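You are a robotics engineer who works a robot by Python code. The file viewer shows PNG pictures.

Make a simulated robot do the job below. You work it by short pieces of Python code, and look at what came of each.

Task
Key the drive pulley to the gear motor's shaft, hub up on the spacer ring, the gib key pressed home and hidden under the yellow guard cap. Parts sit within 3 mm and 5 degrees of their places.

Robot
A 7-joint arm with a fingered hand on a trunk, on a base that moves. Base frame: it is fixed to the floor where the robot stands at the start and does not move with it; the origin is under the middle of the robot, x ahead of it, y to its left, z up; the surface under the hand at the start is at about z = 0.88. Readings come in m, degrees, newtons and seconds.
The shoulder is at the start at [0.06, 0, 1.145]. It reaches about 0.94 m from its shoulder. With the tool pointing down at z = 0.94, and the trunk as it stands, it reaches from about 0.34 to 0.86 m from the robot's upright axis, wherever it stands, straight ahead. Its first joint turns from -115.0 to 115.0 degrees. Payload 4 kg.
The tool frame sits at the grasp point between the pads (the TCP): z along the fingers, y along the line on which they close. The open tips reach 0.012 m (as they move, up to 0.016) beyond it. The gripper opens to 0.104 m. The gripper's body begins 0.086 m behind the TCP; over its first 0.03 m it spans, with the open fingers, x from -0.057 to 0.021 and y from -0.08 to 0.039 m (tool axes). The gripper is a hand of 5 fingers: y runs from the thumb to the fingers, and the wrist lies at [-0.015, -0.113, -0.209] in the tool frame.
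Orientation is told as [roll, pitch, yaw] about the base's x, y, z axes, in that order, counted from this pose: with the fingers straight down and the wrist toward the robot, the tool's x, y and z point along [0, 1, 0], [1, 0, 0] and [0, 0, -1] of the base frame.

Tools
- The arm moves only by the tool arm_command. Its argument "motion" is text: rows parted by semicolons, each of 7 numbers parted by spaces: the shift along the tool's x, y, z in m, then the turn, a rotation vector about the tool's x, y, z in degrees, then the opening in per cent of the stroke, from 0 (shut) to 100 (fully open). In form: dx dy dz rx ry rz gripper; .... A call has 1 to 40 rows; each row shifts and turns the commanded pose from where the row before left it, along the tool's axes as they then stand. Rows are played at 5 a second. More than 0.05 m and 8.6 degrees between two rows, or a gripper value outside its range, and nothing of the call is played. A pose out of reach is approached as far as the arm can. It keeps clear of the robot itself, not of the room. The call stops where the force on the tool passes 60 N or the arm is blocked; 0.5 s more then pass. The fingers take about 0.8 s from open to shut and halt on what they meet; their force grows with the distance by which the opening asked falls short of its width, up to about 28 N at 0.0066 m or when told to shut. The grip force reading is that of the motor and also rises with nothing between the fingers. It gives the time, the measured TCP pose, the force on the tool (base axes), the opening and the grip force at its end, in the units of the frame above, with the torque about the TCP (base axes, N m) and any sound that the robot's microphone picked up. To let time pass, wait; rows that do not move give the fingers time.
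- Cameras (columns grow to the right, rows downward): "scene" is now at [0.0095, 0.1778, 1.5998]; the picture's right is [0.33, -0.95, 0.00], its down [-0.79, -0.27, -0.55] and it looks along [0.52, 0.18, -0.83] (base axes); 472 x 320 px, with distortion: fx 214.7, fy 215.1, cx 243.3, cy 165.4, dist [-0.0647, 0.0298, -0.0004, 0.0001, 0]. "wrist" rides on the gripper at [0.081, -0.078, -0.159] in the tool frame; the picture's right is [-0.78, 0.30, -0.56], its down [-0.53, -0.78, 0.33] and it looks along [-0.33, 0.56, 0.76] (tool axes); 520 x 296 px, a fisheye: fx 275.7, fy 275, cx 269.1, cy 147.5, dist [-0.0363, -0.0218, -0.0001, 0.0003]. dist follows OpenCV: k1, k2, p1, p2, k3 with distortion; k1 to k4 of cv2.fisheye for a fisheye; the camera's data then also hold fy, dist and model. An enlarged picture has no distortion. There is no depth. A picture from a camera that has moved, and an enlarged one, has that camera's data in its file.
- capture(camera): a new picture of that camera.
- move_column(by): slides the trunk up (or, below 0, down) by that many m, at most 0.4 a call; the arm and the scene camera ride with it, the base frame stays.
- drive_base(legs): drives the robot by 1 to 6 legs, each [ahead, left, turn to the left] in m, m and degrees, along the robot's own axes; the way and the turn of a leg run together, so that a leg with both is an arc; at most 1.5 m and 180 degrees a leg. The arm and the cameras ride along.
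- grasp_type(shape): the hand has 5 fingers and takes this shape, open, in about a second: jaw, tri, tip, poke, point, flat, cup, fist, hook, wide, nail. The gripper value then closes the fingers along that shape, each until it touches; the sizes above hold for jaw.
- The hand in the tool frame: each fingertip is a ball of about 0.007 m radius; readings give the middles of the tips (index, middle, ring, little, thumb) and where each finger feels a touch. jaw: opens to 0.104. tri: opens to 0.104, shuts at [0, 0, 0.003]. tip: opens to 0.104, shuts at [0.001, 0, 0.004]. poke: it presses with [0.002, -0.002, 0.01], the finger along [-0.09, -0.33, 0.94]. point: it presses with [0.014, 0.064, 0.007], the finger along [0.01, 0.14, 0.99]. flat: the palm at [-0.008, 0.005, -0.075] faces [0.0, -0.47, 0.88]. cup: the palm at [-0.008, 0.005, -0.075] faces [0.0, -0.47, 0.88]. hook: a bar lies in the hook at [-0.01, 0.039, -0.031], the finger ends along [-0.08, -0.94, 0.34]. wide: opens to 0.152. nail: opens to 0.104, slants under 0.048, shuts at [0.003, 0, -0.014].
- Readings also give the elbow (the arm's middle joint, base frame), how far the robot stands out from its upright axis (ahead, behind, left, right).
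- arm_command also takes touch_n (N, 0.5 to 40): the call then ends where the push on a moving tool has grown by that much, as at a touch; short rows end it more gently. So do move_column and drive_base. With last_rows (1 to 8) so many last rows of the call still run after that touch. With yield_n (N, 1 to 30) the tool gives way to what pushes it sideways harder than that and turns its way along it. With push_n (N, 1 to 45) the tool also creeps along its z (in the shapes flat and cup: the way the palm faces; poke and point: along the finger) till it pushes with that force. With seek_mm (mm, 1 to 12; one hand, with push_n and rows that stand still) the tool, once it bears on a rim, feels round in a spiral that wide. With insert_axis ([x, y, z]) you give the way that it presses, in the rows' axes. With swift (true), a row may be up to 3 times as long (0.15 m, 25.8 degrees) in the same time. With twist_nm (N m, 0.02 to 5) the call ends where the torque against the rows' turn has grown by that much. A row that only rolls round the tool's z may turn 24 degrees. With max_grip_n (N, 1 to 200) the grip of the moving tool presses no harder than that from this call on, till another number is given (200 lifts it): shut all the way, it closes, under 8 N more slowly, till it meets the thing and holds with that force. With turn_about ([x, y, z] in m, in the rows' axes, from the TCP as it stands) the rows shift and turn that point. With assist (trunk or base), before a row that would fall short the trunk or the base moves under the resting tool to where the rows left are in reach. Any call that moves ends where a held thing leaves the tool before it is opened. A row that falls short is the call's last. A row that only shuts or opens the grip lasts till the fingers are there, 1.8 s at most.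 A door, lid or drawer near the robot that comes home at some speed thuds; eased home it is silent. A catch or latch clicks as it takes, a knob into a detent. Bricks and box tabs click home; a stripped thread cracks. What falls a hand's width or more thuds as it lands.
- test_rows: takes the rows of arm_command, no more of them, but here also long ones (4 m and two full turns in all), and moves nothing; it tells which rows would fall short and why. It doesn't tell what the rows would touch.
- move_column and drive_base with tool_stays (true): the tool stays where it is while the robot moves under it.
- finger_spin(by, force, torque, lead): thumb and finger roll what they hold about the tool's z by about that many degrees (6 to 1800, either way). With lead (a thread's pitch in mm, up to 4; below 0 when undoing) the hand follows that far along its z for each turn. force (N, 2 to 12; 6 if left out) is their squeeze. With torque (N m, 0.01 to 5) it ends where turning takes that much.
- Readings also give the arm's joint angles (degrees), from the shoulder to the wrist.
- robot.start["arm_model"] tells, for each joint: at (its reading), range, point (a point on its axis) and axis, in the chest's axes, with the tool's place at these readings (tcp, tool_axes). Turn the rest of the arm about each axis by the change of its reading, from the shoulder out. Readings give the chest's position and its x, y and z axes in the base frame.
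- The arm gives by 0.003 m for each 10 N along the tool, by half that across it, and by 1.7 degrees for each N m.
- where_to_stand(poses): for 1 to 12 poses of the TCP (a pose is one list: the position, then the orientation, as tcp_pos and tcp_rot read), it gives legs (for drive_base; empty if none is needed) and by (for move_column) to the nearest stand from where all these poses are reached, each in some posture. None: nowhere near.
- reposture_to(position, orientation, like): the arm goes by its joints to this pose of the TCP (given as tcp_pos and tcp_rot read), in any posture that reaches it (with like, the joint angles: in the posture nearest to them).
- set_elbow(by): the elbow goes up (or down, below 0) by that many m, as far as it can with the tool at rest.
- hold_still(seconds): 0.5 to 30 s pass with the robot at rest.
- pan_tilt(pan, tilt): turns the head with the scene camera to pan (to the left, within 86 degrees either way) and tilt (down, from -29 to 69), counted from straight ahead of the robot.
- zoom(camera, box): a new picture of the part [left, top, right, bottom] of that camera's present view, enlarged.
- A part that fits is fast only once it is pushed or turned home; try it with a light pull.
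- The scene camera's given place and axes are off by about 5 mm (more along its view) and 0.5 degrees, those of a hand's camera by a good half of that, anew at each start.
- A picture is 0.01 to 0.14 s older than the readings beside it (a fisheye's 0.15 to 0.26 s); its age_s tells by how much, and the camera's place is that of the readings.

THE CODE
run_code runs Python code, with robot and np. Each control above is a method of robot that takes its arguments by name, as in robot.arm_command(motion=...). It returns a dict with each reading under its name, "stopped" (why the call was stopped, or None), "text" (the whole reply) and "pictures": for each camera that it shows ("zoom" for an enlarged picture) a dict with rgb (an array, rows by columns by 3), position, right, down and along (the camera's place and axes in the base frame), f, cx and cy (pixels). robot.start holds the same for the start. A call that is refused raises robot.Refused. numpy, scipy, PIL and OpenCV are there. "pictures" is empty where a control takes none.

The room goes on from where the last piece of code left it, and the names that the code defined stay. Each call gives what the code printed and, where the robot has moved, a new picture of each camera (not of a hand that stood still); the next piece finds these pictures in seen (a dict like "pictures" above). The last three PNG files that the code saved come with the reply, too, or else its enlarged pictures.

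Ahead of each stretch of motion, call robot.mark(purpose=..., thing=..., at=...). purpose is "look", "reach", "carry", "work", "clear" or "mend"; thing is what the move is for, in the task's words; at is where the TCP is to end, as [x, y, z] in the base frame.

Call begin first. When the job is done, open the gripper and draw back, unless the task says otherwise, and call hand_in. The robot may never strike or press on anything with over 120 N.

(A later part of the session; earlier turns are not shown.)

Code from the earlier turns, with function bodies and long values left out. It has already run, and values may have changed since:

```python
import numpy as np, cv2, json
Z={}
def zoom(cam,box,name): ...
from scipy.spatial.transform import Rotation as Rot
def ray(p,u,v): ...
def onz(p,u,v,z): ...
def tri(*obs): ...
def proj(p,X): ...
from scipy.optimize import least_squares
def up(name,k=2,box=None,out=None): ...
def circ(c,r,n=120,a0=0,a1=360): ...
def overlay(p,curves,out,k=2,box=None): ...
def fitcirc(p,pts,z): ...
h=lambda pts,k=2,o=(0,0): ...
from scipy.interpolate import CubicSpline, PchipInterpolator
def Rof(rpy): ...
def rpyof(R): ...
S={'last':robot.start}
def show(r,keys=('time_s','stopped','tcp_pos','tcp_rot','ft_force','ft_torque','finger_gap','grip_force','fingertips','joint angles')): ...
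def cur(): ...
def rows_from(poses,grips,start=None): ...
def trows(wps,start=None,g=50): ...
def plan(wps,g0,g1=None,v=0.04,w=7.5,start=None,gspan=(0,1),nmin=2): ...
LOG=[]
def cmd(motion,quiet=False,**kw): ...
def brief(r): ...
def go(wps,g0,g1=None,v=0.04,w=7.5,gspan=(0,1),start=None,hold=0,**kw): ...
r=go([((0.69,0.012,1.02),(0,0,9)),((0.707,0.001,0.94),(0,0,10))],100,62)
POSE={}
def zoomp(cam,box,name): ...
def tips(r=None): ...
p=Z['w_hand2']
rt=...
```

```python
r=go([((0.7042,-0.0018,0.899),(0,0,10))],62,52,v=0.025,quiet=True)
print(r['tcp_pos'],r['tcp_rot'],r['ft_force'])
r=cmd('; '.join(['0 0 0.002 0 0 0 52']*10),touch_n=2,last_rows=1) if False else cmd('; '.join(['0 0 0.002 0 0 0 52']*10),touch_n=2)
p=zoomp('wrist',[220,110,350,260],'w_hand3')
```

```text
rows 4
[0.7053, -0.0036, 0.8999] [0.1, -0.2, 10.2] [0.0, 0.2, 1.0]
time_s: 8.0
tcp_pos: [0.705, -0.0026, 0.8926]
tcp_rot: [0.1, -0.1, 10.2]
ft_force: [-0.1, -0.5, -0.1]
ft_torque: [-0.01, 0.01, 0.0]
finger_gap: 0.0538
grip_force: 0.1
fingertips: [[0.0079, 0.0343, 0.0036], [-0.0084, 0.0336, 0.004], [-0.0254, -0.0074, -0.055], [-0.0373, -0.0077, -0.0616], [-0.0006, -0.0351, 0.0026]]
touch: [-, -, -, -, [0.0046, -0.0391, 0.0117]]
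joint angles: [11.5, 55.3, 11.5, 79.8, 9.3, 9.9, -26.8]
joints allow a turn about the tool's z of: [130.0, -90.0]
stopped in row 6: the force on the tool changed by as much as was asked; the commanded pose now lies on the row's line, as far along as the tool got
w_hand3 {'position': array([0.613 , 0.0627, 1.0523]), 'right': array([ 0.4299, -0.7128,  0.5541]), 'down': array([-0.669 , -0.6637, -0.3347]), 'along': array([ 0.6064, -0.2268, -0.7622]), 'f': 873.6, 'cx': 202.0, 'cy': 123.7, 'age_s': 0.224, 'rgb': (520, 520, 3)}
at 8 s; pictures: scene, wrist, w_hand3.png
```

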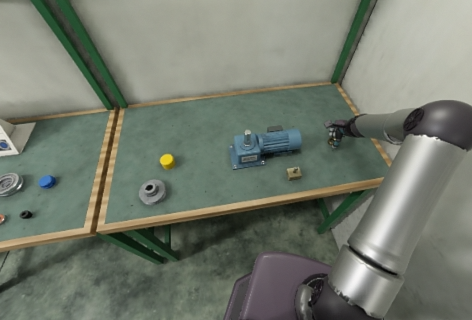

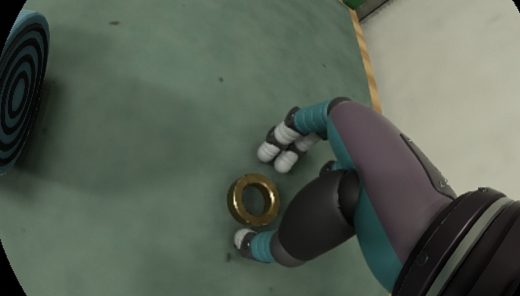

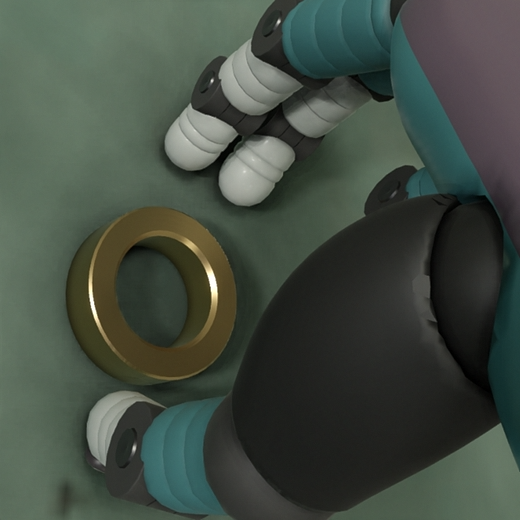

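```python
p=zoomp('wrist',[222,168,286,232],'w_ring3')
up('w_ring3',2)
p=Z['w_hand3']
print(proj(p,tips()))
rt=[(155,207),(120,219),(97,252),(90,292),(99,335),(125,368),(165,381),(205,366),(230,330),(237,290),(226,248),(195,217)]
rb=[(66,298),(72,262),(76,340),(100,371),(135,385)]
for z in (0.888,0.8905,0.893): print(z,fitcirc(p,rt,z))
print(fitcirc(p,rb,0.881))
```

```text
w_ring3 {'position': array([0.613 , 0.0627, 1.0523]), 'right': array([ 0.4299, -0.7128,  0.5541]), 'down': array([-0.669 , -0.6637, -0.3347]), 'along': array([ 0.6064, -0.2268, -0.7622]), 'f': 1939.9, 'cx': 372.1, 'cy': -125.1, 'age_s': 0.224, 'rgb': (520, 520, 3)}
[[200.7167 146.7303]
 [250.0235 184.0478]
 [459.7999 328.71  ]
 [534.8605 355.4822]
 [132.9937 441.5945]]
0.888 (array([ 0.7024, -0.0002,  0.0193]), np.float64(0.0009498784059327678))
0.8905 (array([0.701 , 0.0008, 0.019 ]), np.float64(0.0009354248878000425))
0.893 (array([0.6997, 0.0017, 0.0187]), np.float64(0.0009209714717931528))
(array([0.6998, 0.0014, 0.0185]), np.float64(0.0001490708299025957))
at 8 s; pictures: w_ring3.png, w_ring3_u.png
```

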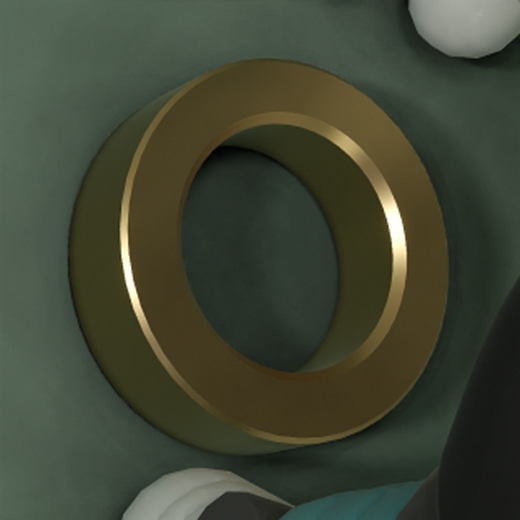

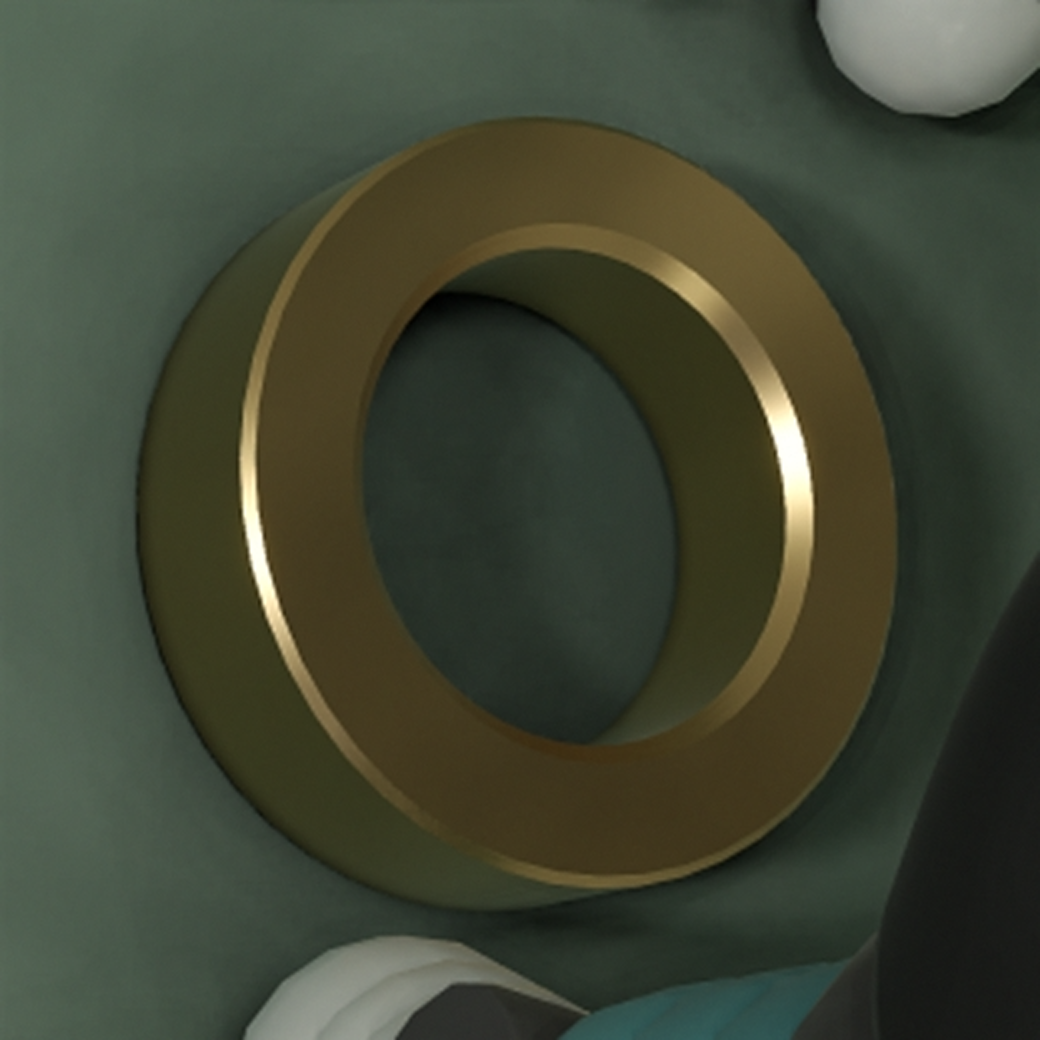

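```python
for n in ('w_shaft','w_key','w_ring'): POSE[n]=robot.start
def corr(p,x):
    """camera with a mount error x (shift m, turn rad, in the camera's axes)"""
    C=np.array([p['right'],p['down'],p['along']],float).T
    U,_,Vt=np.linalg.svd(C);C=U@Vt
    q=dict(p);C2=C@Rot.from_rotvec(x[3:6]).as_matrix()
    q['position']=np.array(p['position'])+C@x[:3];q['right'],q['down'],q['along']=C2.T
    return q
PTS={'shaft_top':[('s_shaft2',218.5,88),('w_shaft',258,219.5)],
 'kwL':[('s_shaft2',212,106),('w_shaft',236,244.5)],'kwR':[('s_shaft2',234.5,103.5),('w_shaft',274,249)],
 'bFL':[('s_motor',99,231),('w_shaft',36,493)],'bBL':[('s_motor',82,139),('w_shaft',88,206)],
 'keytop':[('s_key2',251,95.5),('w_key',305,238)],
 'b1':[('s_key2',133.5,109),('w_key',167,176)],'b2':[('s_key2',172,221),('w_key',162,347)],'b3':[('s_key2',325.5,195.5),('w_key',367,328)],'b4':[('s_key2',283.5,85.5),('w_key',365,166)],
 'T_b5':[('s_key2',157.5,261.5),('w_key',141,353)],
 'T_spot':[('w_hand2',82,456),('w_ring',222,392),('s_ring2',238,295),('s_hand2',167,291),('w_hand3',66,497)]}
CIRC={'ringtop':[('w_ring3',h([(241,490),(255,370),(308,240),(530,118),(650,140),(780,240),(865,390),(897,560),(870,715),(780,835),(610,888),(480,858),(350,770),(270,630)])),
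  ('w_ring2',h([(268,480),(285,365),(335,270),(560,160),(670,182),(770,260),(835,370),(860,500),(835,640),(760,755),(680,805),(570,824),(470,805),(370,740),(295,620)])),
  ('w_ring',[(257,204),(216,235),(214,262),(230,296),(270,316),(300,303),(312,270),(305,238),(285,213)]),
  ('s_ring2',[(176,148),(190,119),(228,108),(275,123),(303,168),(288,196),(252,205),(205,190)])],
 'T_ringbot':[('w_ring3',h([(137,510),(150,400),(195,295),(160,650),(230,780),(340,870),(470,910)])),('w_ring2',h([(196,510),(210,410),(250,320),(215,620),(280,735),(380,810),(480,836)])),('s_ring2',[(165,165),(175,197),(205,219),(245,227),(280,218)])]}
CINIT={'ringtop':[0.702,0,0.891,0.019],'T_ringbot':[0.702,0,0.881,0.019]}
TIPOBS=[('w_hand2',0,287.5,88.5),('w_hand2',1,339,121),('w_hand3',0,191,144),('w_hand3',1,245,180)]
ZT=0.8805
def bundle(tipw=0.0015,extra=None,verbose=True):
    pn=list(PTS);cn=list(CIRC)
    names=sorted({o[0] for v in PTS.values() for o in v}|{o[0] for v in CIRC.values() for o in v}|{o[0] for o in TIPOBS})
    keyof=lambda n:(n[0],)+tuple(np.round(Z[n]['position'],4))
    views=sorted({keyof(n) for n in names})
    x0=np.r_[np.zeros(12),np.zeros(6*len(views)),np.concatenate([tri(*[(Z[n],u,v) for n,u,v in PTS[k]])[0] for k in pn]),np.concatenate([CINIT[k] for k in cn])]
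    def unpack(x):
        o=12;vw={k:x[o+6*i:o+6*i+6] for i,k in enumerate(views)};o+=6*len(views)
        P={k:x[o+3*i:o+3*i+3] for i,k in enumerate(pn)};o+=3*len(pn)
        C={k:x[o+4*i:o+4*i+4] for i,k in enumerate(cn)}
        cam={n:corr(Z[n],(x[:6] if n[0]=='w' else x[6:12])+vw[keyof(n)]) for n in names}
        return vw,P,C,cam
    def res(x):
        vw,P,C,cam=unpack(x)
        r=[x[:3]/0.003,x[3:6]/np.radians(0.3),x[6:9]/[0.005,0.005,0.008],x[9:12]/np.radians(0.5)]
        for k in views: r+= [vw[k][:3]/0.0004,vw[k][3:]/np.radians(0.08)]
        for k in pn:
            for n,u,v in PTS[k]: r.append((proj(cam[n],P[k])[0]-[u,v])/(2.5 if 'spot' in k else 1.2))
            if k.startswith('T_'): r.append([(P[k][2]-ZT)/0.0005])
        for k in cn:
            c=C[k]
            for n,pts in CIRC[k]:
                Q=np.array([onz(cam[n],u,v,c[2]) for u,v in pts]);d=np.linalg.norm(c[:3]-cam[n]['position'])
                r.append((np.linalg.norm(Q[:,:2]-c[:2],axis=1)-c[3])/(2*d/cam[n]['f']))
            if k.startswith('T_'): r.append([(c[2]-ZT-0.0005)/0.0005])
        for n,i,u,v in TIPOBS:
            r.append((proj(cam[n],tips(POSE[n])[i])[0]-[u,v])/(tipw/0.2*cam[n]['f']))
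        if extra: r.append(extra(P,C))
        return np.concatenate(r)
    s=least_squares(res,x0,x_scale=0.001)
    vw,P,C,cam=unpack(s.x)
    cov=np.linalg.inv(s.jac.T@s.jac);sd=np.sqrt(np.diag(cov))
    if verbose:
        print('cost',s.cost,len(s.fun),np.abs(s.fun).max())
        print('wrist',s.x[:3],np.degrees(s.x[3:6]),'sd',sd[:3],np.degrees(sd[3:6]));print('scene',s.x[6:9],np.degrees(s.x[9:12]))
        _,Ps,Cs,_=unpack(sd)
        for k in pn: print(k,P[k],Ps[k])
        for k in cn: print(k,C[k],Cs[k])
    global XW,XS
    XW,XS=s.x[:6],s.x[6:12]
    return P,C,cam
P,C,cam=bundle(extra=lambda P,C:(C['ringtop'][[0,1,3]]-C['T_ringbot'][[0,1,3]])/0.0001)
cz=lambda n: corr(Z[n],XW if n[0]=='w' else XS)
overlay(cam['w_ring3'],[circ(C['ringtop'][:3],C['ringtop'][3]),circ(C['T_ringbot'][:3],C['T_ringbot'][3])],'ov.png')
```

```text
cost 20.092214734668165 175 2.0328016605723773
wrist [ 0.0015 -0.0001 -0.0014] [-0.2647  0.1273 -0.0659] sd [0.001  0.001  0.0017] [0.1272 0.1204 0.2395]
scene [-0.0002 -0.0004 -0.0017] [0.0787 0.2383 0.2131]
shaft_top [0.5115 0.3292 1.0268] [0.0018 0.0014 0.0024]
kwL [0.5024 0.3286 1.0269] [0.0017 0.0014 0.0023]
kwR [0.5065 0.3215 1.0265] [0.0017 0.0014 0.0023]
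bFL [0.4445 0.3574 0.8883] [0.0018 0.0019 0.0032]
bBL [0.5336 0.4075 0.8929] [0.0023 0.0021 0.004 ]
keytop [0.4802 0.1286 0.9366] [0.0013 0.0012 0.0014]
b1 [0.4856 0.159  0.9061] [0.0014 0.0013 0.0015]
b2 [0.4513 0.14   0.9051] [0.0014 0.0013 0.0014]
b3 [0.4743 0.0983 0.9057] [0.0013 0.0013 0.0014]
b4 [0.509  0.1174 0.9057] [0.0013 0.0012 0.0015]
T_b5 [0.4517 0.1397 0.8805] [0.0014 0.0014 0.0005]
T_spot [ 0.6567 -0.0087  0.8806] [0.0012 0.001  0.0005]
ringtop [ 0.7009 -0.001   0.8917  0.019 ] [0.001  0.0009 0.0006 0.0001]
T_ringbot [ 0.7009 -0.0009  0.8809  0.019 ] [0.001  0.0009 0.0005 0.0002]
at 8 s; pictures: ov.png
```

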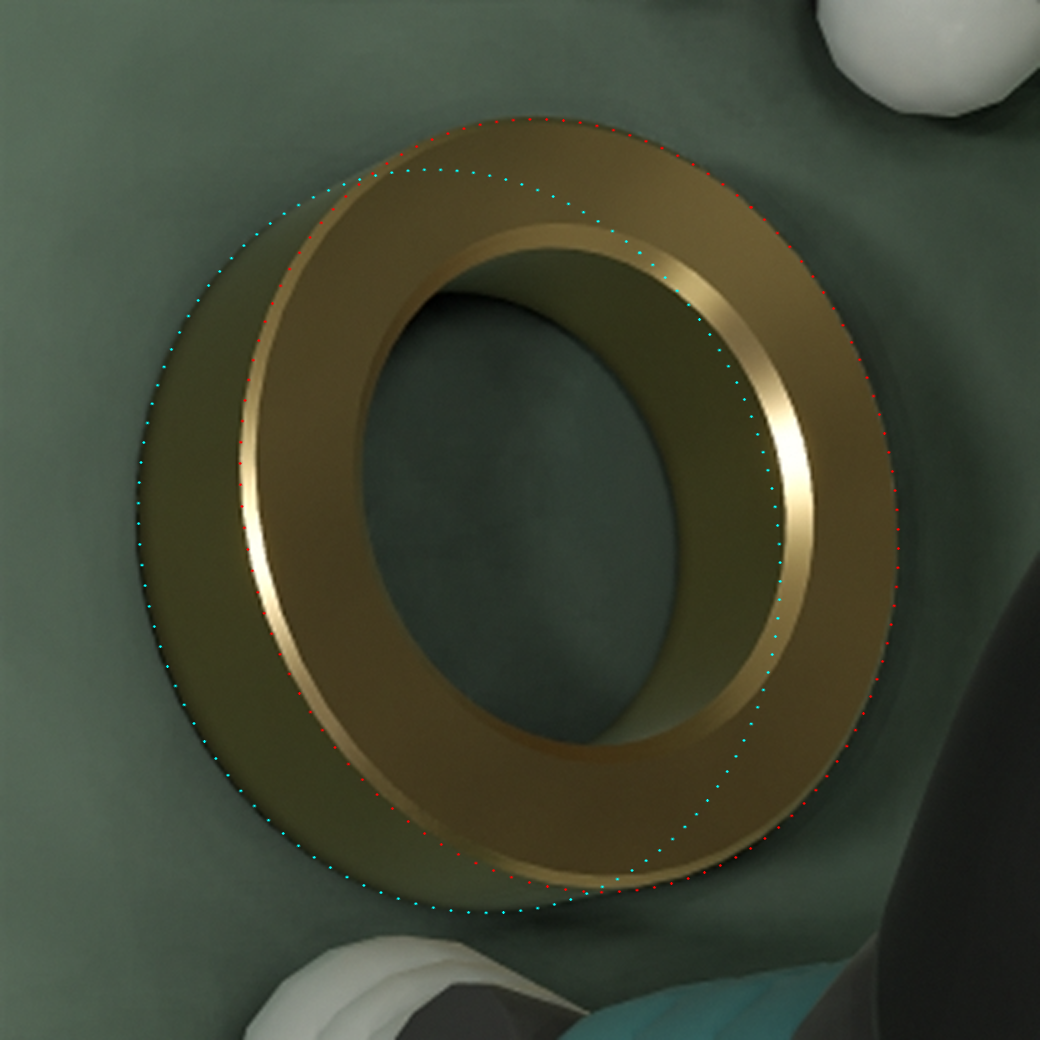

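```python
p0,Rc=cur()
tgt=np.array([0.7009,-0.0006,0.8928])
m=rows_from([(tgt,Rof((0,0,10)))]*4,[46,36,25,20])
r=cmd(m,max_grip_n=12)
p=zoomp('wrist',[220,130,330,250],'w_hand4')
```

```text
time_s: 9.5
tcp_pos: [0.6999, -0.0008, 0.8929]
tcp_rot: [0.1, -0.2, 10.2]
ft_force: [1.4, 1.0, 1.3]
mean force: [0.6, -0.12, 0.99]
ft_torque: [0.01, -0.01, -0.05]
finger_gap: 0.0334
grip_force: 11.7
fingertips: [[0.0086, 0.0246, 0.0039], [-0.0084, 0.0242, 0.0032], [-0.0249, -0.006, -0.0652], [-0.0377, -0.0059, -0.0694], [0.0003, -0.0212, 0.0016]]
touch: [[0.0073, 0.0208, 0.0035], [-0.007, 0.0201, 0.0029], -, -, [0.0015, -0.0162, 0.0019]]
joint angles: [11.5, 54.7, 11.6, 81.0, 9.3, 9.2, -26.7]
joints allow a turn about the tool's z of: [130.0, -100.0]
w_hand4 {'position': array([0.6097, 0.0646, 1.0528]), 'right': array([ 0.4287, -0.7121,  0.556 ]), 'down': array([-0.6667, -0.6647, -0.3373]), 'along': array([ 0.6097, -0.2261, -0.7598]), 'f': 1114.7, 'cx': 233.3, 'cy': 72.4, 'age_s': 0.218, 'rgb': (520, 520, 3)}
at 10 s; pictures: scene, wrist, w_hand4.png
```

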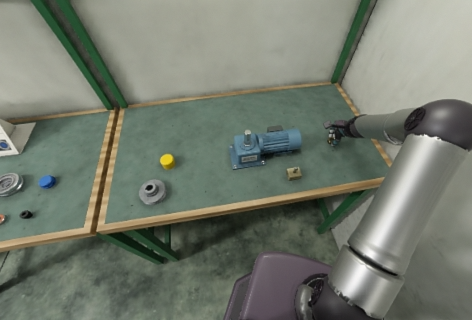

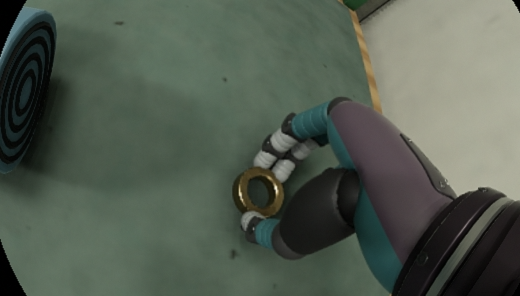

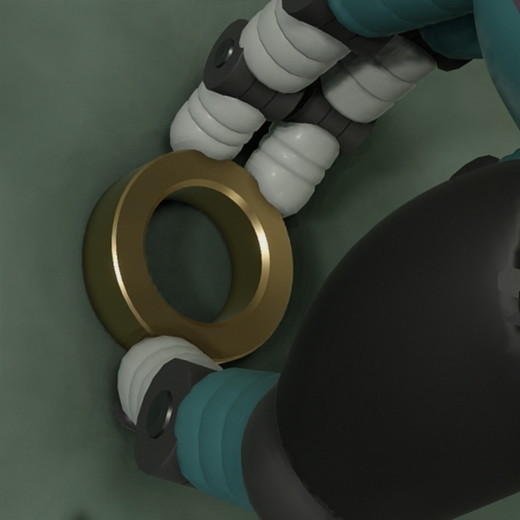

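```python
SH=np.array([0.5115,0.3292,1.0268])
off=np.array([0.0002,0.003,0]);yaw=30
t=SH-Rof((0,0,yaw))@off
robot.mark(purpose='carry',thing='spacer ring',at=[float(t[0]),float(t[1]),0.982])
r=go([((0.6995,-0.0005,0.93),(0,0,10)),((0.66,0.07,1.04),(0,0,14)),((0.545,0.275,1.08),(0,0,27)),((t[0],t[1],1.056),(0,0,yaw))],20,hold=1)
p=zoomp('wrist',[195,150,305,270],'w_rs1')
```

```text
rows 15
time_s: 12.8
tcp_pos: [0.5118, 0.3304, 1.0538]
tcp_rot: [-0.2, 0.2, 29.9]
ft_force: [0.1, -0.4, -1.0]
ft_torque: [0.02, 0.02, 0.01]
finger_gap: 0.0334
grip_force: 12.1
fingertips: [[0.0086, 0.0246, 0.0039], [-0.0084, 0.0242, 0.0032], [-0.0252, -0.0035, -0.066], [-0.0363, -0.0047, -0.0701], [0.0012, -0.021, 0.0017]]
touch: [[0.0077, 0.0206, 0.0045], [-0.0065, 0.0201, 0.0027], -, -, [0.0025, -0.0154, 0.0027]]
joint angles: [-39.1, 25.9, -4.2, 98.1, -5.8, 19.4, 10.8]
joints allow a turn about the tool's z of: [140.0, -150.0]
w_rs1 {'position': array([0.4042, 0.362 , 1.213 ]), 'right': array([ 0.6423, -0.5233,  0.56  ]), 'down': array([-0.4087, -0.852 , -0.3274]), 'along': array([ 0.6484, -0.0185, -0.761 ]), 'f': 1064.4, 'cx': 344.1, 'cy': -9.8, 'age_s': 0.205, 'rgb': (520, 520, 3)}
at 13 s; pictures: scene, wrist, w_rs1.png
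```

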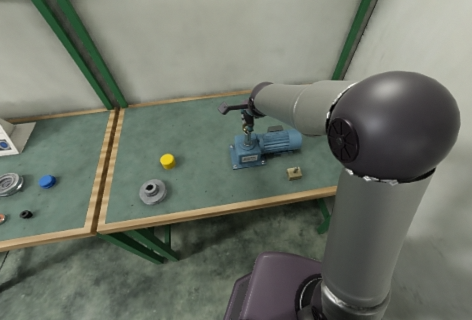

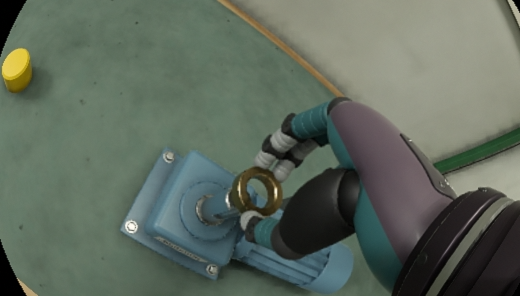

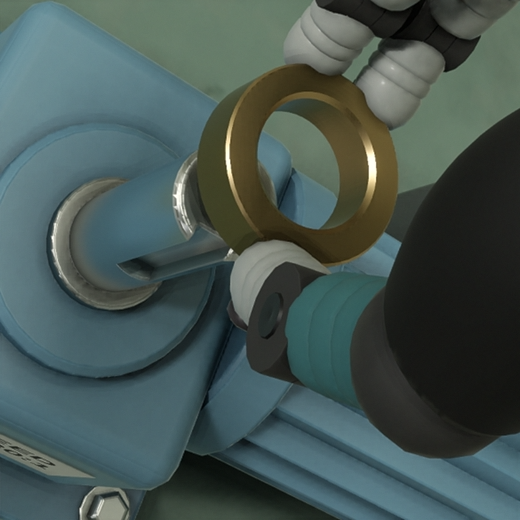

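```python
p=zoomp('wrist',[190,160,290,240],'w_rs2')
p=zoomp('wrist',[110,140,240,285],'w_base')
p=zoomp('wrist',[0,35,55,105],'w_cap')
p=zoomp('scene',[230,110,270,155],'s_rs')
up('w_rs2',2);up('w_base',2);up('s_rs',2)
```

```text
w_rs2 {'position': array([0.4042, 0.362 , 1.213 ]), 'right': array([ 0.6423, -0.5233,  0.56  ]), 'down': array([-0.4087, -0.852 , -0.3274]), 'along': array([ 0.6484, -0.0185, -0.761 ]), 'f': 1335.7, 'cx': 414.0, 'cy': -13.6, 'age_s': 0.205, 'rgb': (520, 520, 3)}
w_base {'position': array([0.4042, 0.362 , 1.213 ]), 'right': array([ 0.6423, -0.5233,  0.56  ]), 'down': array([-0.4087, -0.852 , -0.3274]), 'along': array([ 0.6484, -0.0185, -0.761 ]), 'f': 753.7, 'cx': 586.1, 'cy': 23.6, 'age_s': 0.205, 'rgb': (520, 520, 3)}
w_cap {'position': array([0.4042, 0.362 , 1.213 ]), 'right': array([ 0.6423, -0.5233,  0.56  ]), 'down': array([-0.4087, -0.852 , -0.3274]), 'along': array([ 0.6484, -0.0185, -0.761 ]), 'f': 268.6, 'cx': 575.9, 'cy': 575.9, 'age_s': 0.205, 'rgb': (520, 520, 3)}
s_rs {'position': array([0.0105, 0.1791, 1.5997]), 'right': array([ 0.325 , -0.9457,  0.0012]), 'down': array([-0.7895, -0.272 , -0.5501]), 'along': array([ 0.5206,  0.1779, -0.8351]), 'f': 1514.6, 'cx': 188.5, 'cy': 391.9, 'age_s': 0.017, 'rgb': (319, 472, 3)}
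at 13 s; pictures: w_rs2_u.png, w_base_u.png, s_rs_u.png
```

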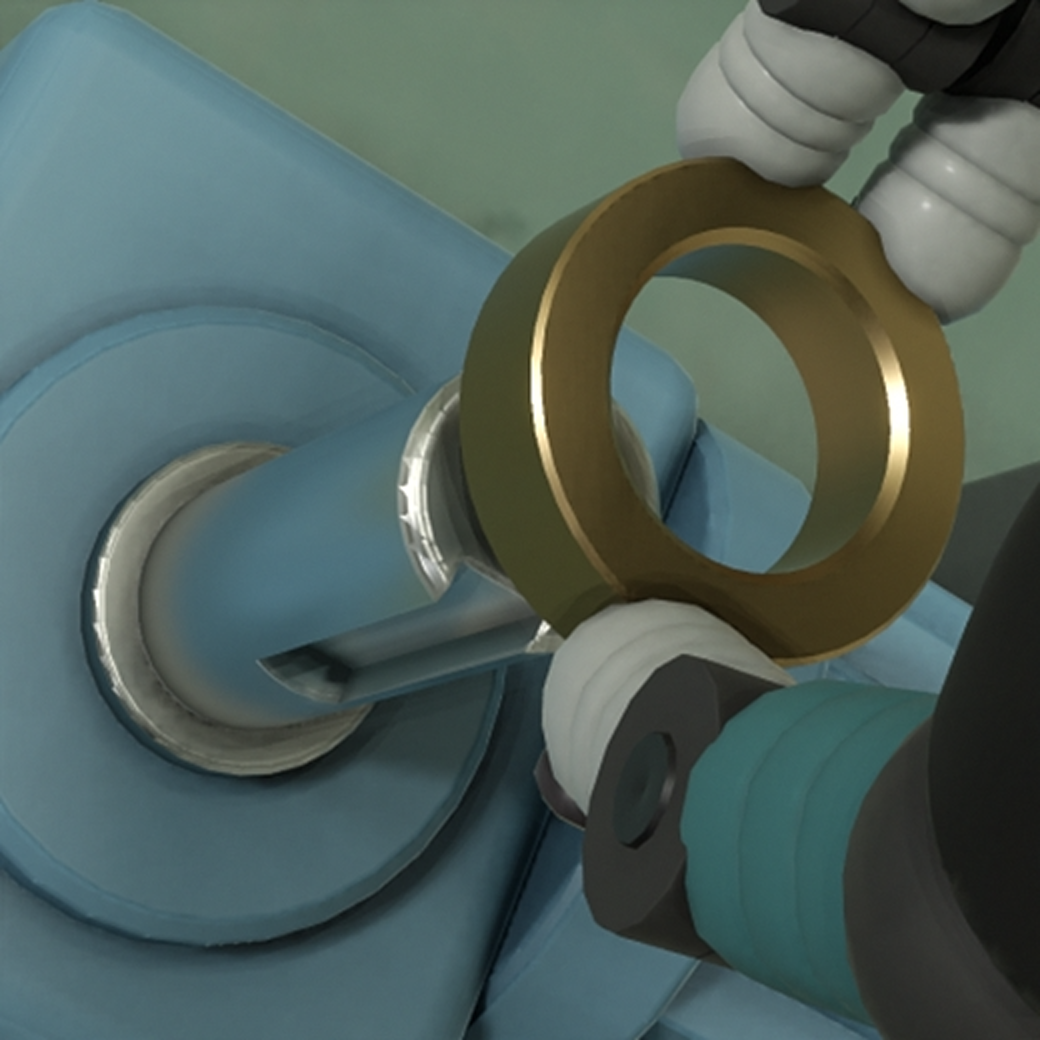

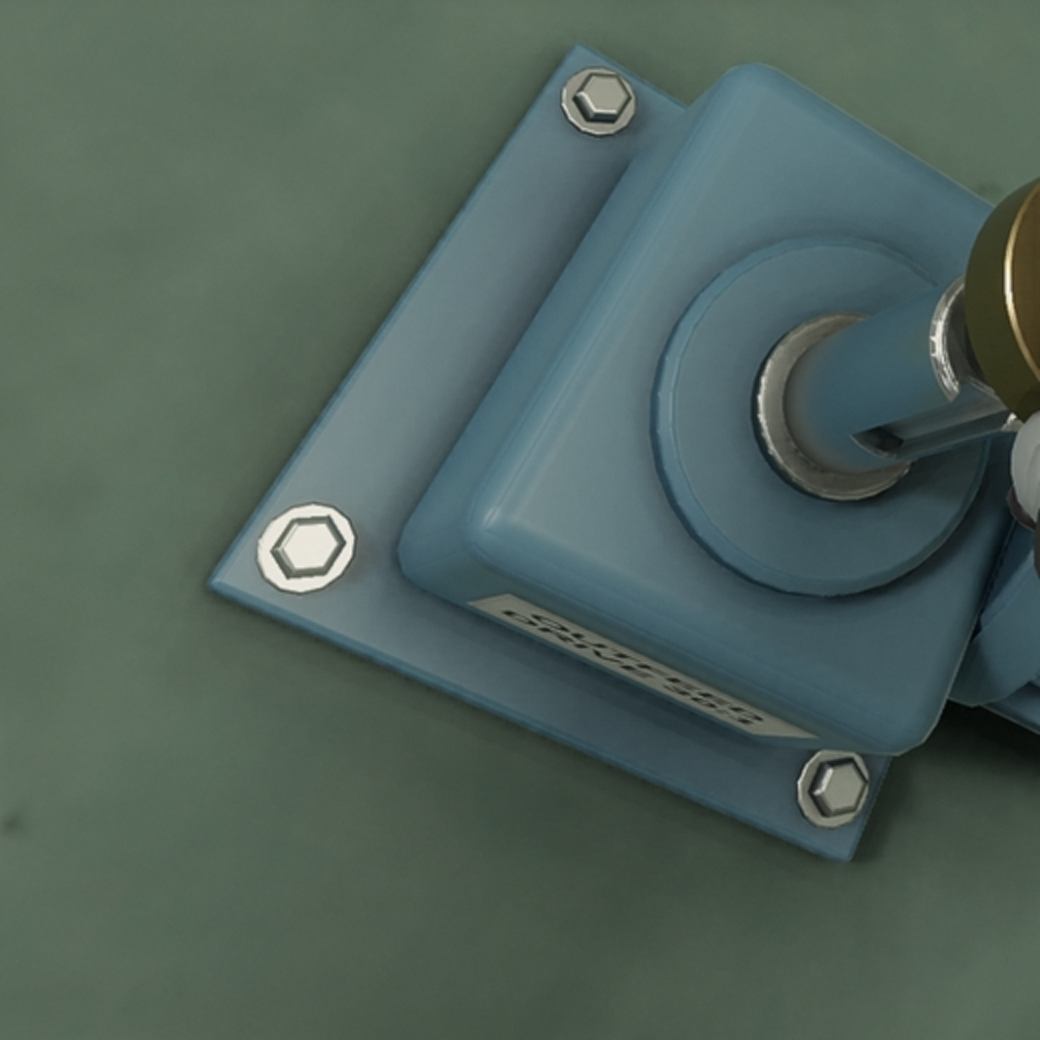

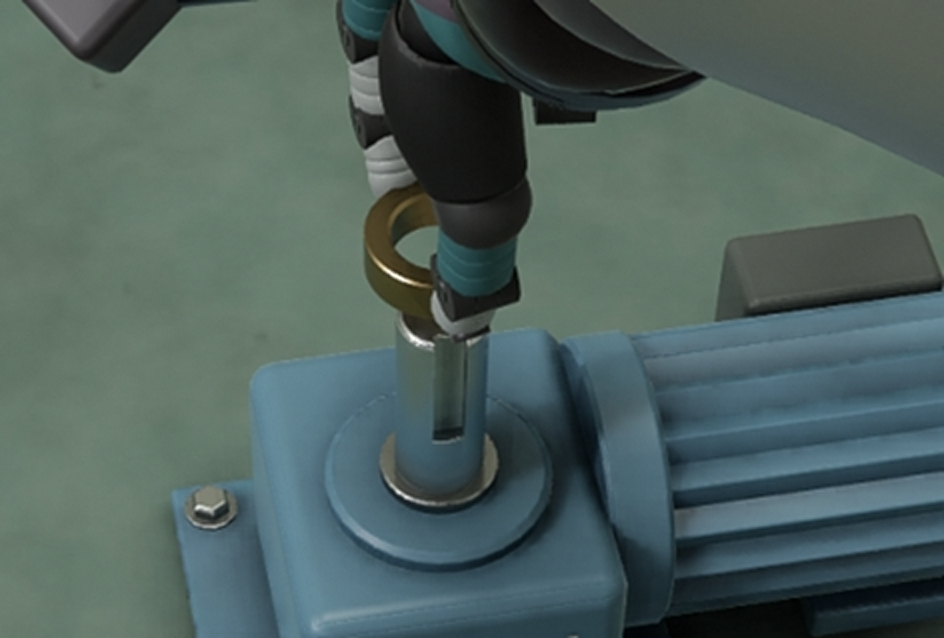

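```python
PTS['bFL']+= [('w_base',*h([(311,545)])[0])]
PTS['bBL']=[('s_shaft2',55,220),('w_shaft',88,206),('w_base',*h([(606,93)])[0]),('s_rs',*h([(209,496)])[0])]
PTS['bFR']=[('s_motor',226,211),('w_shaft',446,500),('w_base',*h([(842,786)])[0])]
h4=lambda pts,o:h(pts,4,o)
PTS['kwbL']=[('w_rs2',*h([(256,660)])[0]),('w_shaft',*h4([(283,580)],(170,160))[0]),('s_shaft2',*h4([(246,519)],(150,50))[0])]
CIRC['shaft']=[('w_rs2',h([(457,378),(420,415),(399,480),(406,545),(436,598),(545,652),(620,412),(648,462),(659,515)])),
               ('w_shaft',h4([(136,235),(160,315),(240,383),(430,407),(520,360),(571,270)],(170,160))),
               ('s_shaft2',h4([(143,175),(170,232),(240,266),(350,250),(404,190)],(150,50)))]
CINIT['shaft']=[0.5115,0.329,1.025,0.012]
CIRC['sbase']=[('w_rs2',h([(138,600),(155,535),(200,490),(150,665),(200,712),(260,727)])),('w_shaft',h4([(200,600),(270,667),(380,693),(490,667),(560,610)],(170,160)))]
CINIT['sbase']=[0.5115,0.329,0.968,0.012]
ex=lambda P,C:np.r_[(C['ringtop'][[0,1,3]]-C['T_ringbot'][[0,1,3]])/0.0001,(C['shaft'][[0,1,3]]-C['sbase'][[0,1,3]])/0.0001,(C['shaft'][:2]-P['shaft_top'][:2])/0.0002,(P['shaft_top'][2]-C['shaft'][2]-0.0015)/0.0005]
P,C,cam=bundle(extra=ex)
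def frame(t):
    return Rot.from_rotvec([t[0],t[1],0]).as_matrix()
def fitaxis(p,sets,x0,fix=None):
    """sets: (pixel points, radius, height along the axis). x = centre xyz, tilt about x, y"""
    def res(x):
        F=frame(x[3:5]);r=[]
        for pts,rad,dz in sets:
            c=x[:3]+F[:,2]*dz
            for u,v in pts:
                o,d=ray(p,u,v);X=o+d*((c-o)@F[:,2])/(d@F[:,2]);r.append((np.linalg.norm(X-c)-rad)/0.0001)
        if fix: r+=list(fix(x))
        return np.array(r)
    s=least_squares(res,x0,x_scale=0.001);sd=np.sqrt(np.diag(np.linalg.inv(s.jac.T@s.jac)))
    print('centre',s.x[:3],'tilt',np.degrees(s.x[3:]),'sd',sd[:3],np.degrees(sd[3:]),'maxres mm',np.abs(s.fun).max()*0.1)
    return s.x
def tcirc(x,rad,dz,n=120): return x[:3]+circ([0,0,dz],rad,n)@frame(x[3:5]).T
pc=cam['w_rs2']
top=h([(531,380),(545,290),(590,215),(715,157),(850,205),(945,335),(965,440),(948,535),(900,615),(820,661),(610,585),(555,500)])
bot=h([(460,420),(470,345),(505,270),(470,495),(505,575),(560,635)])
xr=fitaxis(pc,[(top,C['ringtop'][3],0),(bot,C['ringtop'][3],-0.0108)],[0.5115,0.33,1.053,0,0])
p0,Rc=cur();print('ring in tool',Rc.T@(xr[:3]-p0))
overlay(pc,[tcirc(xr,0.019,0),tcirc(xr,0.019,-0.0108),circ(C['shaft'][:3],C['shaft'][3]),circ(C['sbase'][:3],C['sbase'][3])],'ov.png')
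overlay(cam['s_rs'],[tcirc(xr,0.019,0,40),tcirc(xr,0.019,-0.0108,40),circ(C['shaft'][:3],C['shaft'][3],30),circ(C['sbase'][:3],C['sbase'][3],30)],'ov2.png',k=5,box=[160,70,290,270])
```

```text
cost 25.895893616510108 242 2.1538214575777372
wrist [ 0.0015 -0.0002 -0.004 ] [-0.3497  0.1108 -0.0899] sd [0.0009 0.0009 0.0013] [0.1124 0.1146 0.1384]
scene [-0.0024  0.0018 -0.006 ] [0.0721 0.2701 0.077 ]
shaft_top [0.5113 0.3313 1.024 ] [0.0014 0.0009 0.0015]
kwL [0.5019 0.3305 1.0247] [0.0015 0.001  0.0019]
kwR [0.506  0.3233 1.0243] [0.0015 0.001  0.0019]
bFL [0.4428 0.3589 0.887 ] [0.0013 0.001  0.0024]
bBL [0.5323 0.4089 0.8928] [0.0016 0.0011 0.0024]
keytop [0.4789 0.1288 0.9355] [0.0011 0.0008 0.0013]
b1 [0.4843 0.1593 0.9047] [0.0012 0.0008 0.0014]
b2 [0.4497 0.1402 0.9039] [0.0011 0.0008 0.0013]
b3 [0.4728 0.0983 0.9048] [0.0011 0.0008 0.0013]
b4 [0.5077 0.1175 0.9047] [0.0012 0.0008 0.0014]
T_b5 [0.4498 0.14   0.8802] [0.001  0.0008 0.0005]
T_spot [ 0.6554 -0.0088  0.8806] [0.001  0.0008 0.0005]
bFR [0.4982 0.2581 0.8897] [0.0013 0.0009 0.0021]
kwbL [0.4991 0.3294 0.9868] [0.0014 0.0008 0.0016]
ringtop [ 0.6998 -0.001   0.892   0.0192] [0.0009 0.0008 0.0005 0.0001]
T_ringbot [ 0.6999 -0.0009  0.8811  0.0192] [0.0009 0.0008 0.0005 0.0001]
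shaft [0.5112 0.3312 1.0222 0.012 ] [0.0014 0.0008 0.0014 0.0001]
sbase [0.5112 0.3312 0.965  0.012 ] [0.0014 0.0008 0.0018 0.0001]
centre [0.5149 0.3315 1.0522] tilt [-0.4854  0.4741] sd [0.0002 0.0001 0.0003] [0.339  0.2721] maxres mm 0.20930432938716725
ring in tool [-0.0006  0.0032  0.0016]
at 13 s; pictures: ov.png, ov2.png
```

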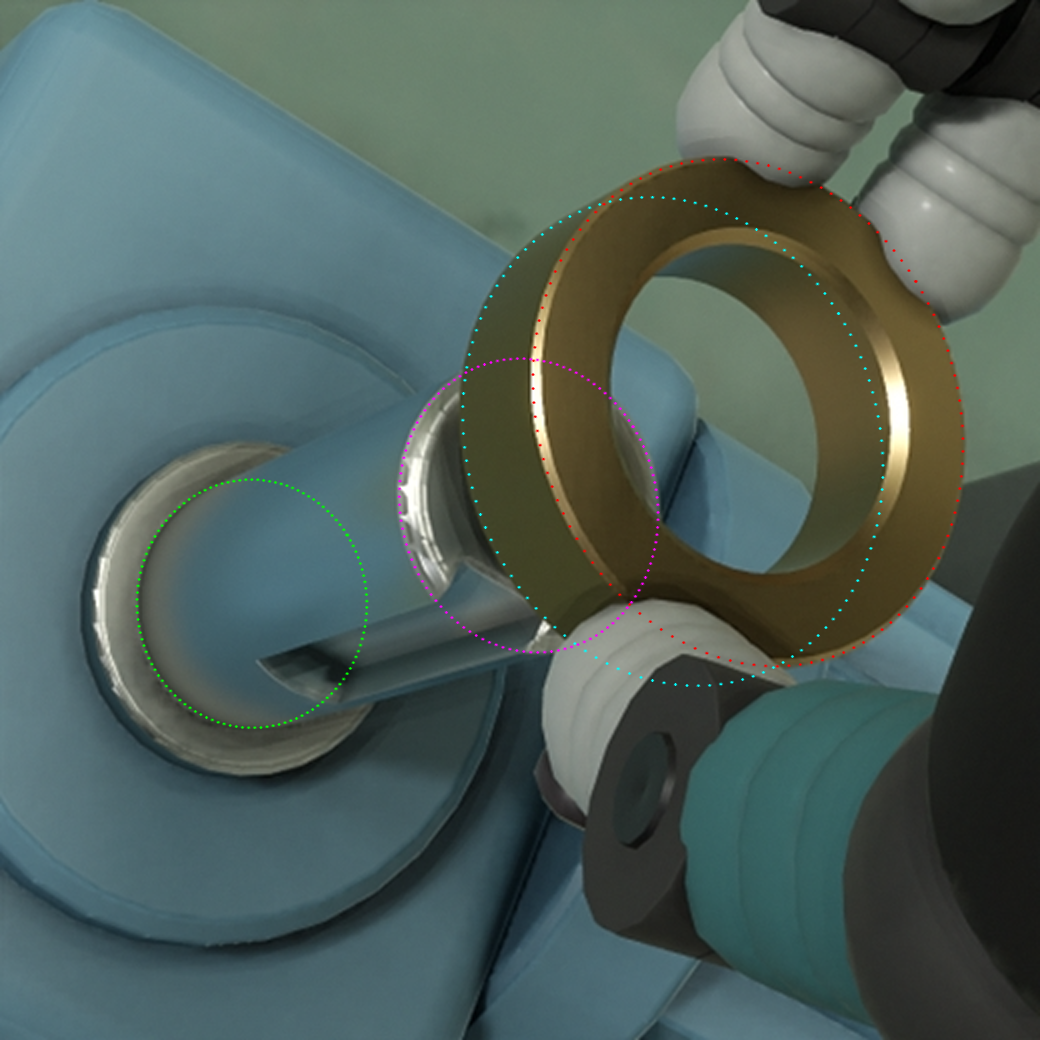

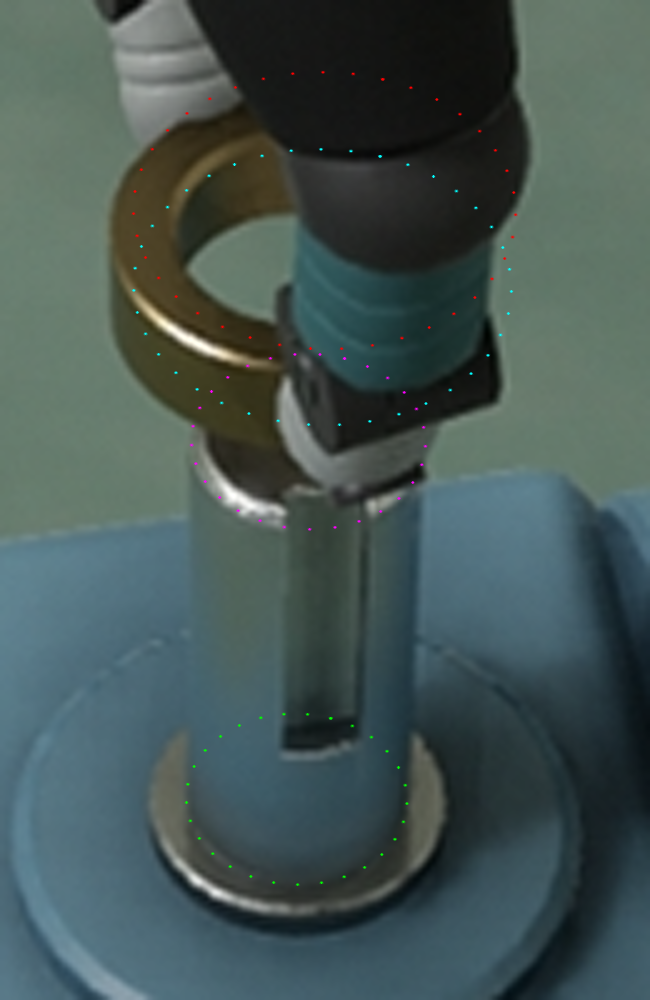

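```python
h5=lambda pts,o:h(pts,5,o)
CIRC['r2top']=[('w_rs2',top),('s_rs',h5([(111,235),(125,180),(165,135),(120,285),(160,335),(215,362),(265,372)],(160,70)))]
CIRC['r2bot']=[('w_rs2',bot),('s_rs',h5([(114,325),(135,375),(190,422),(260,446)],(160,70)))]
CINIT['r2top']=[0.514,0.331,1.052,0.019];CINIT['r2bot']=[0.514,0.331,1.041,0.019]
CIRC['shaft']+=[('s_rs',h5([(189,445),(205,490),(250,520),(282,527),(372,514),(410,490)],(160,70)))]
CIRC['sbase']+=[('s_rs',h5([(190,810),(225,860),(300,885),(375,860),(408,815)],(160,70)))]
ex=lambda P,C:np.r_[(C['ringtop'][[0,1,3]]-C['T_ringbot'][[0,1,3]])/0.0001,(C['shaft'][[0,1,3]]-C['sbase'][[0,1,3]])/0.0001,(C['shaft'][:2]-P['shaft_top'][:2])/0.0002,(P['shaft_top'][2]-C['shaft'][2]-0.0015)/0.0005,
   (C['r2top'][3]-C['ringtop'][3])/0.00003,(C['r2top']-C['r2bot']-C['ringtop']+C['T_ringbot'])/0.0002]
P,C,cam=bundle(extra=ex)
print('ring in tool',Rc.T@(C['r2top'][:3]-p0))
cc=lambda k,n=60:circ(C[k][:3],C[k][3],n)
overlay(cam['s_rs'],[cc('r2top'),cc('r2bot'),cc('shaft',30),cc('sbase',30)],'ov2.png',k=5,box=[160,70,290,270])
```

```text
cost 46.475859556593775 287 2.1804230397149076
wrist [ 0.0012 -0.0001 -0.0047] [-0.3472  0.166  -0.0915] sd [0.0009 0.0009 0.0012] [0.1107 0.1128 0.1373]
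scene [-0.0012  0.0008 -0.0076] [0.0622 0.1827 0.2254]
shaft_top [0.5103 0.3312 1.0258] [0.0012 0.0009 0.0012]
kwL [0.5009 0.3303 1.0269] [0.0014 0.001  0.0017]
kwR [0.505  0.3232 1.0265] [0.0014 0.001  0.0017]
bFL [0.4423 0.3588 0.8891] [0.0013 0.001  0.0022]
bBL [0.5311 0.4082 0.8959] [0.0015 0.0011 0.0021]
keytop [0.4784 0.129  0.9362] [0.0011 0.0008 0.0013]
b1 [0.4838 0.1596 0.9055] [0.0011 0.0008 0.0014]
b2 [0.4492 0.1405 0.9046] [0.0011 0.0008 0.0013]
b3 [0.4724 0.0986 0.9052] [0.0011 0.0008 0.0013]
b4 [0.5072 0.1178 0.9053] [0.0011 0.0008 0.0014]
T_b5 [0.4494 0.1403 0.8803] [0.001  0.0008 0.0005]
T_spot [ 0.655  -0.0088  0.8806] [0.001  0.0008 0.0005]
bFR [0.4975 0.2583 0.8914] [0.0013 0.0009 0.002 ]
kwbL [0.4983 0.3294 0.9885] [0.0013 0.0008 0.0014]
ringtop [ 0.6996 -0.001   0.892   0.0192] [0.0009 0.0008 0.0005 0.0001]
T_ringbot [ 0.6997 -0.0009  0.8809  0.0192] [0.0009 0.0008 0.0005 0.0001]
shaft [0.5102 0.3312 1.0239 0.0119] [0.0012 0.0008 0.0012 0.0001]
sbase [0.5102 0.3312 0.9674 0.0119] [0.0012 0.0008 0.0014 0.0001]
r2top [0.5147 0.3312 1.0521 0.0192] [0.0012 0.0009 0.001  0.0001]
r2bot [0.5148 0.3313 1.0411 0.0192] [0.0012 0.0009 0.001  0.0002]
ring in tool [-0.0007  0.003   0.0017]
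at 13 s; pictures: ov2.png
```

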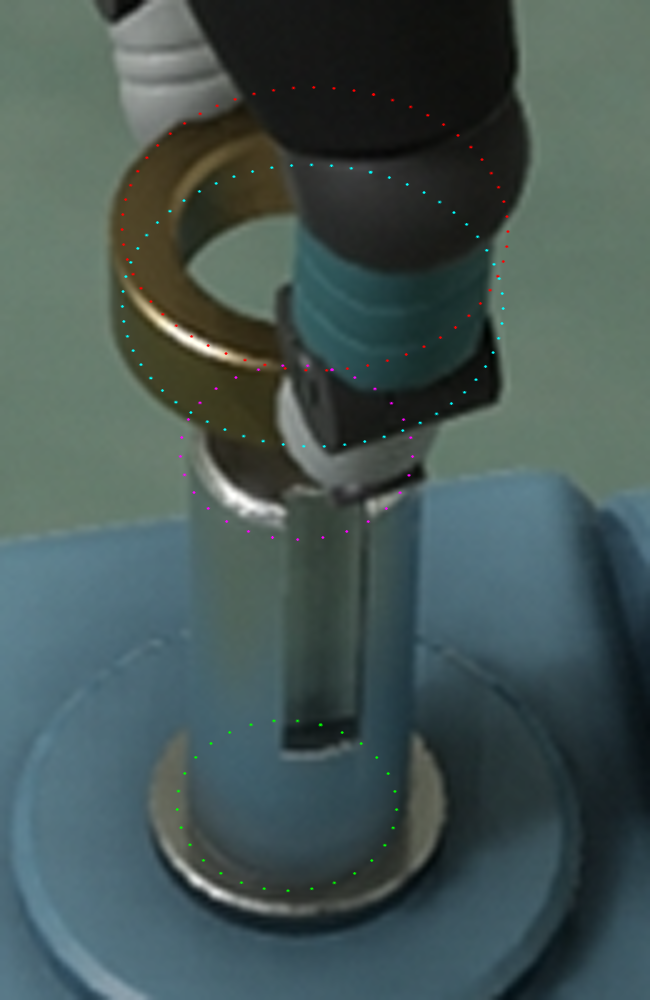

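```python
r=robot.hold_still(seconds=0.5);S['last']=r;brief(r)
p=zoomp('wrist',[190,160,290,240],'w_rs3')
p=zoomp('scene',[230,110,270,155],'s_rs3')
for a,b in (('w_rs2','w_rs3'),('s_rs','s_rs3')):
    print(np.abs(Z[a]['rgb'].astype(int)-Z[b]['rgb']).mean())
overlay(corr(Z['w_rs3'],XW),[cc('r2top'),cc('r2bot'),cc('shaft'),cc('sbase')],'ov.png')
overlay(corr(Z['s_rs3'],XS),[cc('r2top'),cc('r2bot'),cc('shaft',30),cc('sbase',30)],'ov2.png',k=5,box=[160,70,290,270])
```

```text
time_s: 13.3
tcp_pos: [0.5114, 0.3308, 1.0535]
tcp_rot: [-0.2, 0.2, 29.9]
ft_force: [-0.2, -0.1, -0.7]
mean force: [0.06, 0.02, -0.72]
ft_torque: [0.0, 0.01, 0.03]
finger_gap: 0.0334
grip_force: 11.8
fingertips: [[0.0086, 0.0246, 0.0039], [-0.0084, 0.0242, 0.0032], [-0.0252, -0.0035, -0.066], [-0.0363, -0.0047, -0.0701], [0.0012, -0.021, 0.0017]]
touch: [[0.0073, 0.0213, 0.0041], [-0.0064, 0.0201, 0.0035], -, -, [0.0023, -0.0166, 0.0015]]
joint angles: [-39.0, 26.0, -4.1, 98.1, -5.7, 19.4, 10.7]
w_rs3 {'position': array([0.4039, 0.3622, 1.2128]), 'right': array([ 0.6434, -0.5229,  0.5591]), 'down': array([-0.4081, -0.8522, -0.3275]), 'along': array([ 0.6477, -0.0174, -0.7616]), 'f': 1335.7, 'cx': 414.0, 'cy': -13.6, 'age_s': 0.213, 'rgb': (520, 520, 3)}
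s_rs3 {'position': array([0.0105, 0.1789, 1.5997]), 'right': array([ 0.325 , -0.9457,  0.0011]), 'down': array([-0.7895, -0.272 , -0.5502]), 'along': array([ 0.5206,  0.178 , -0.8351]), 'f': 1514.6, 'cx': 188.5, 'cy': 391.9, 'age_s': 0.025, 'rgb': (319, 472, 3)}
7.488006656804734
2.00419743903087
at 13 s; pictures: scene, wrist, s_rs3.png, ov.png, ov2.png
```

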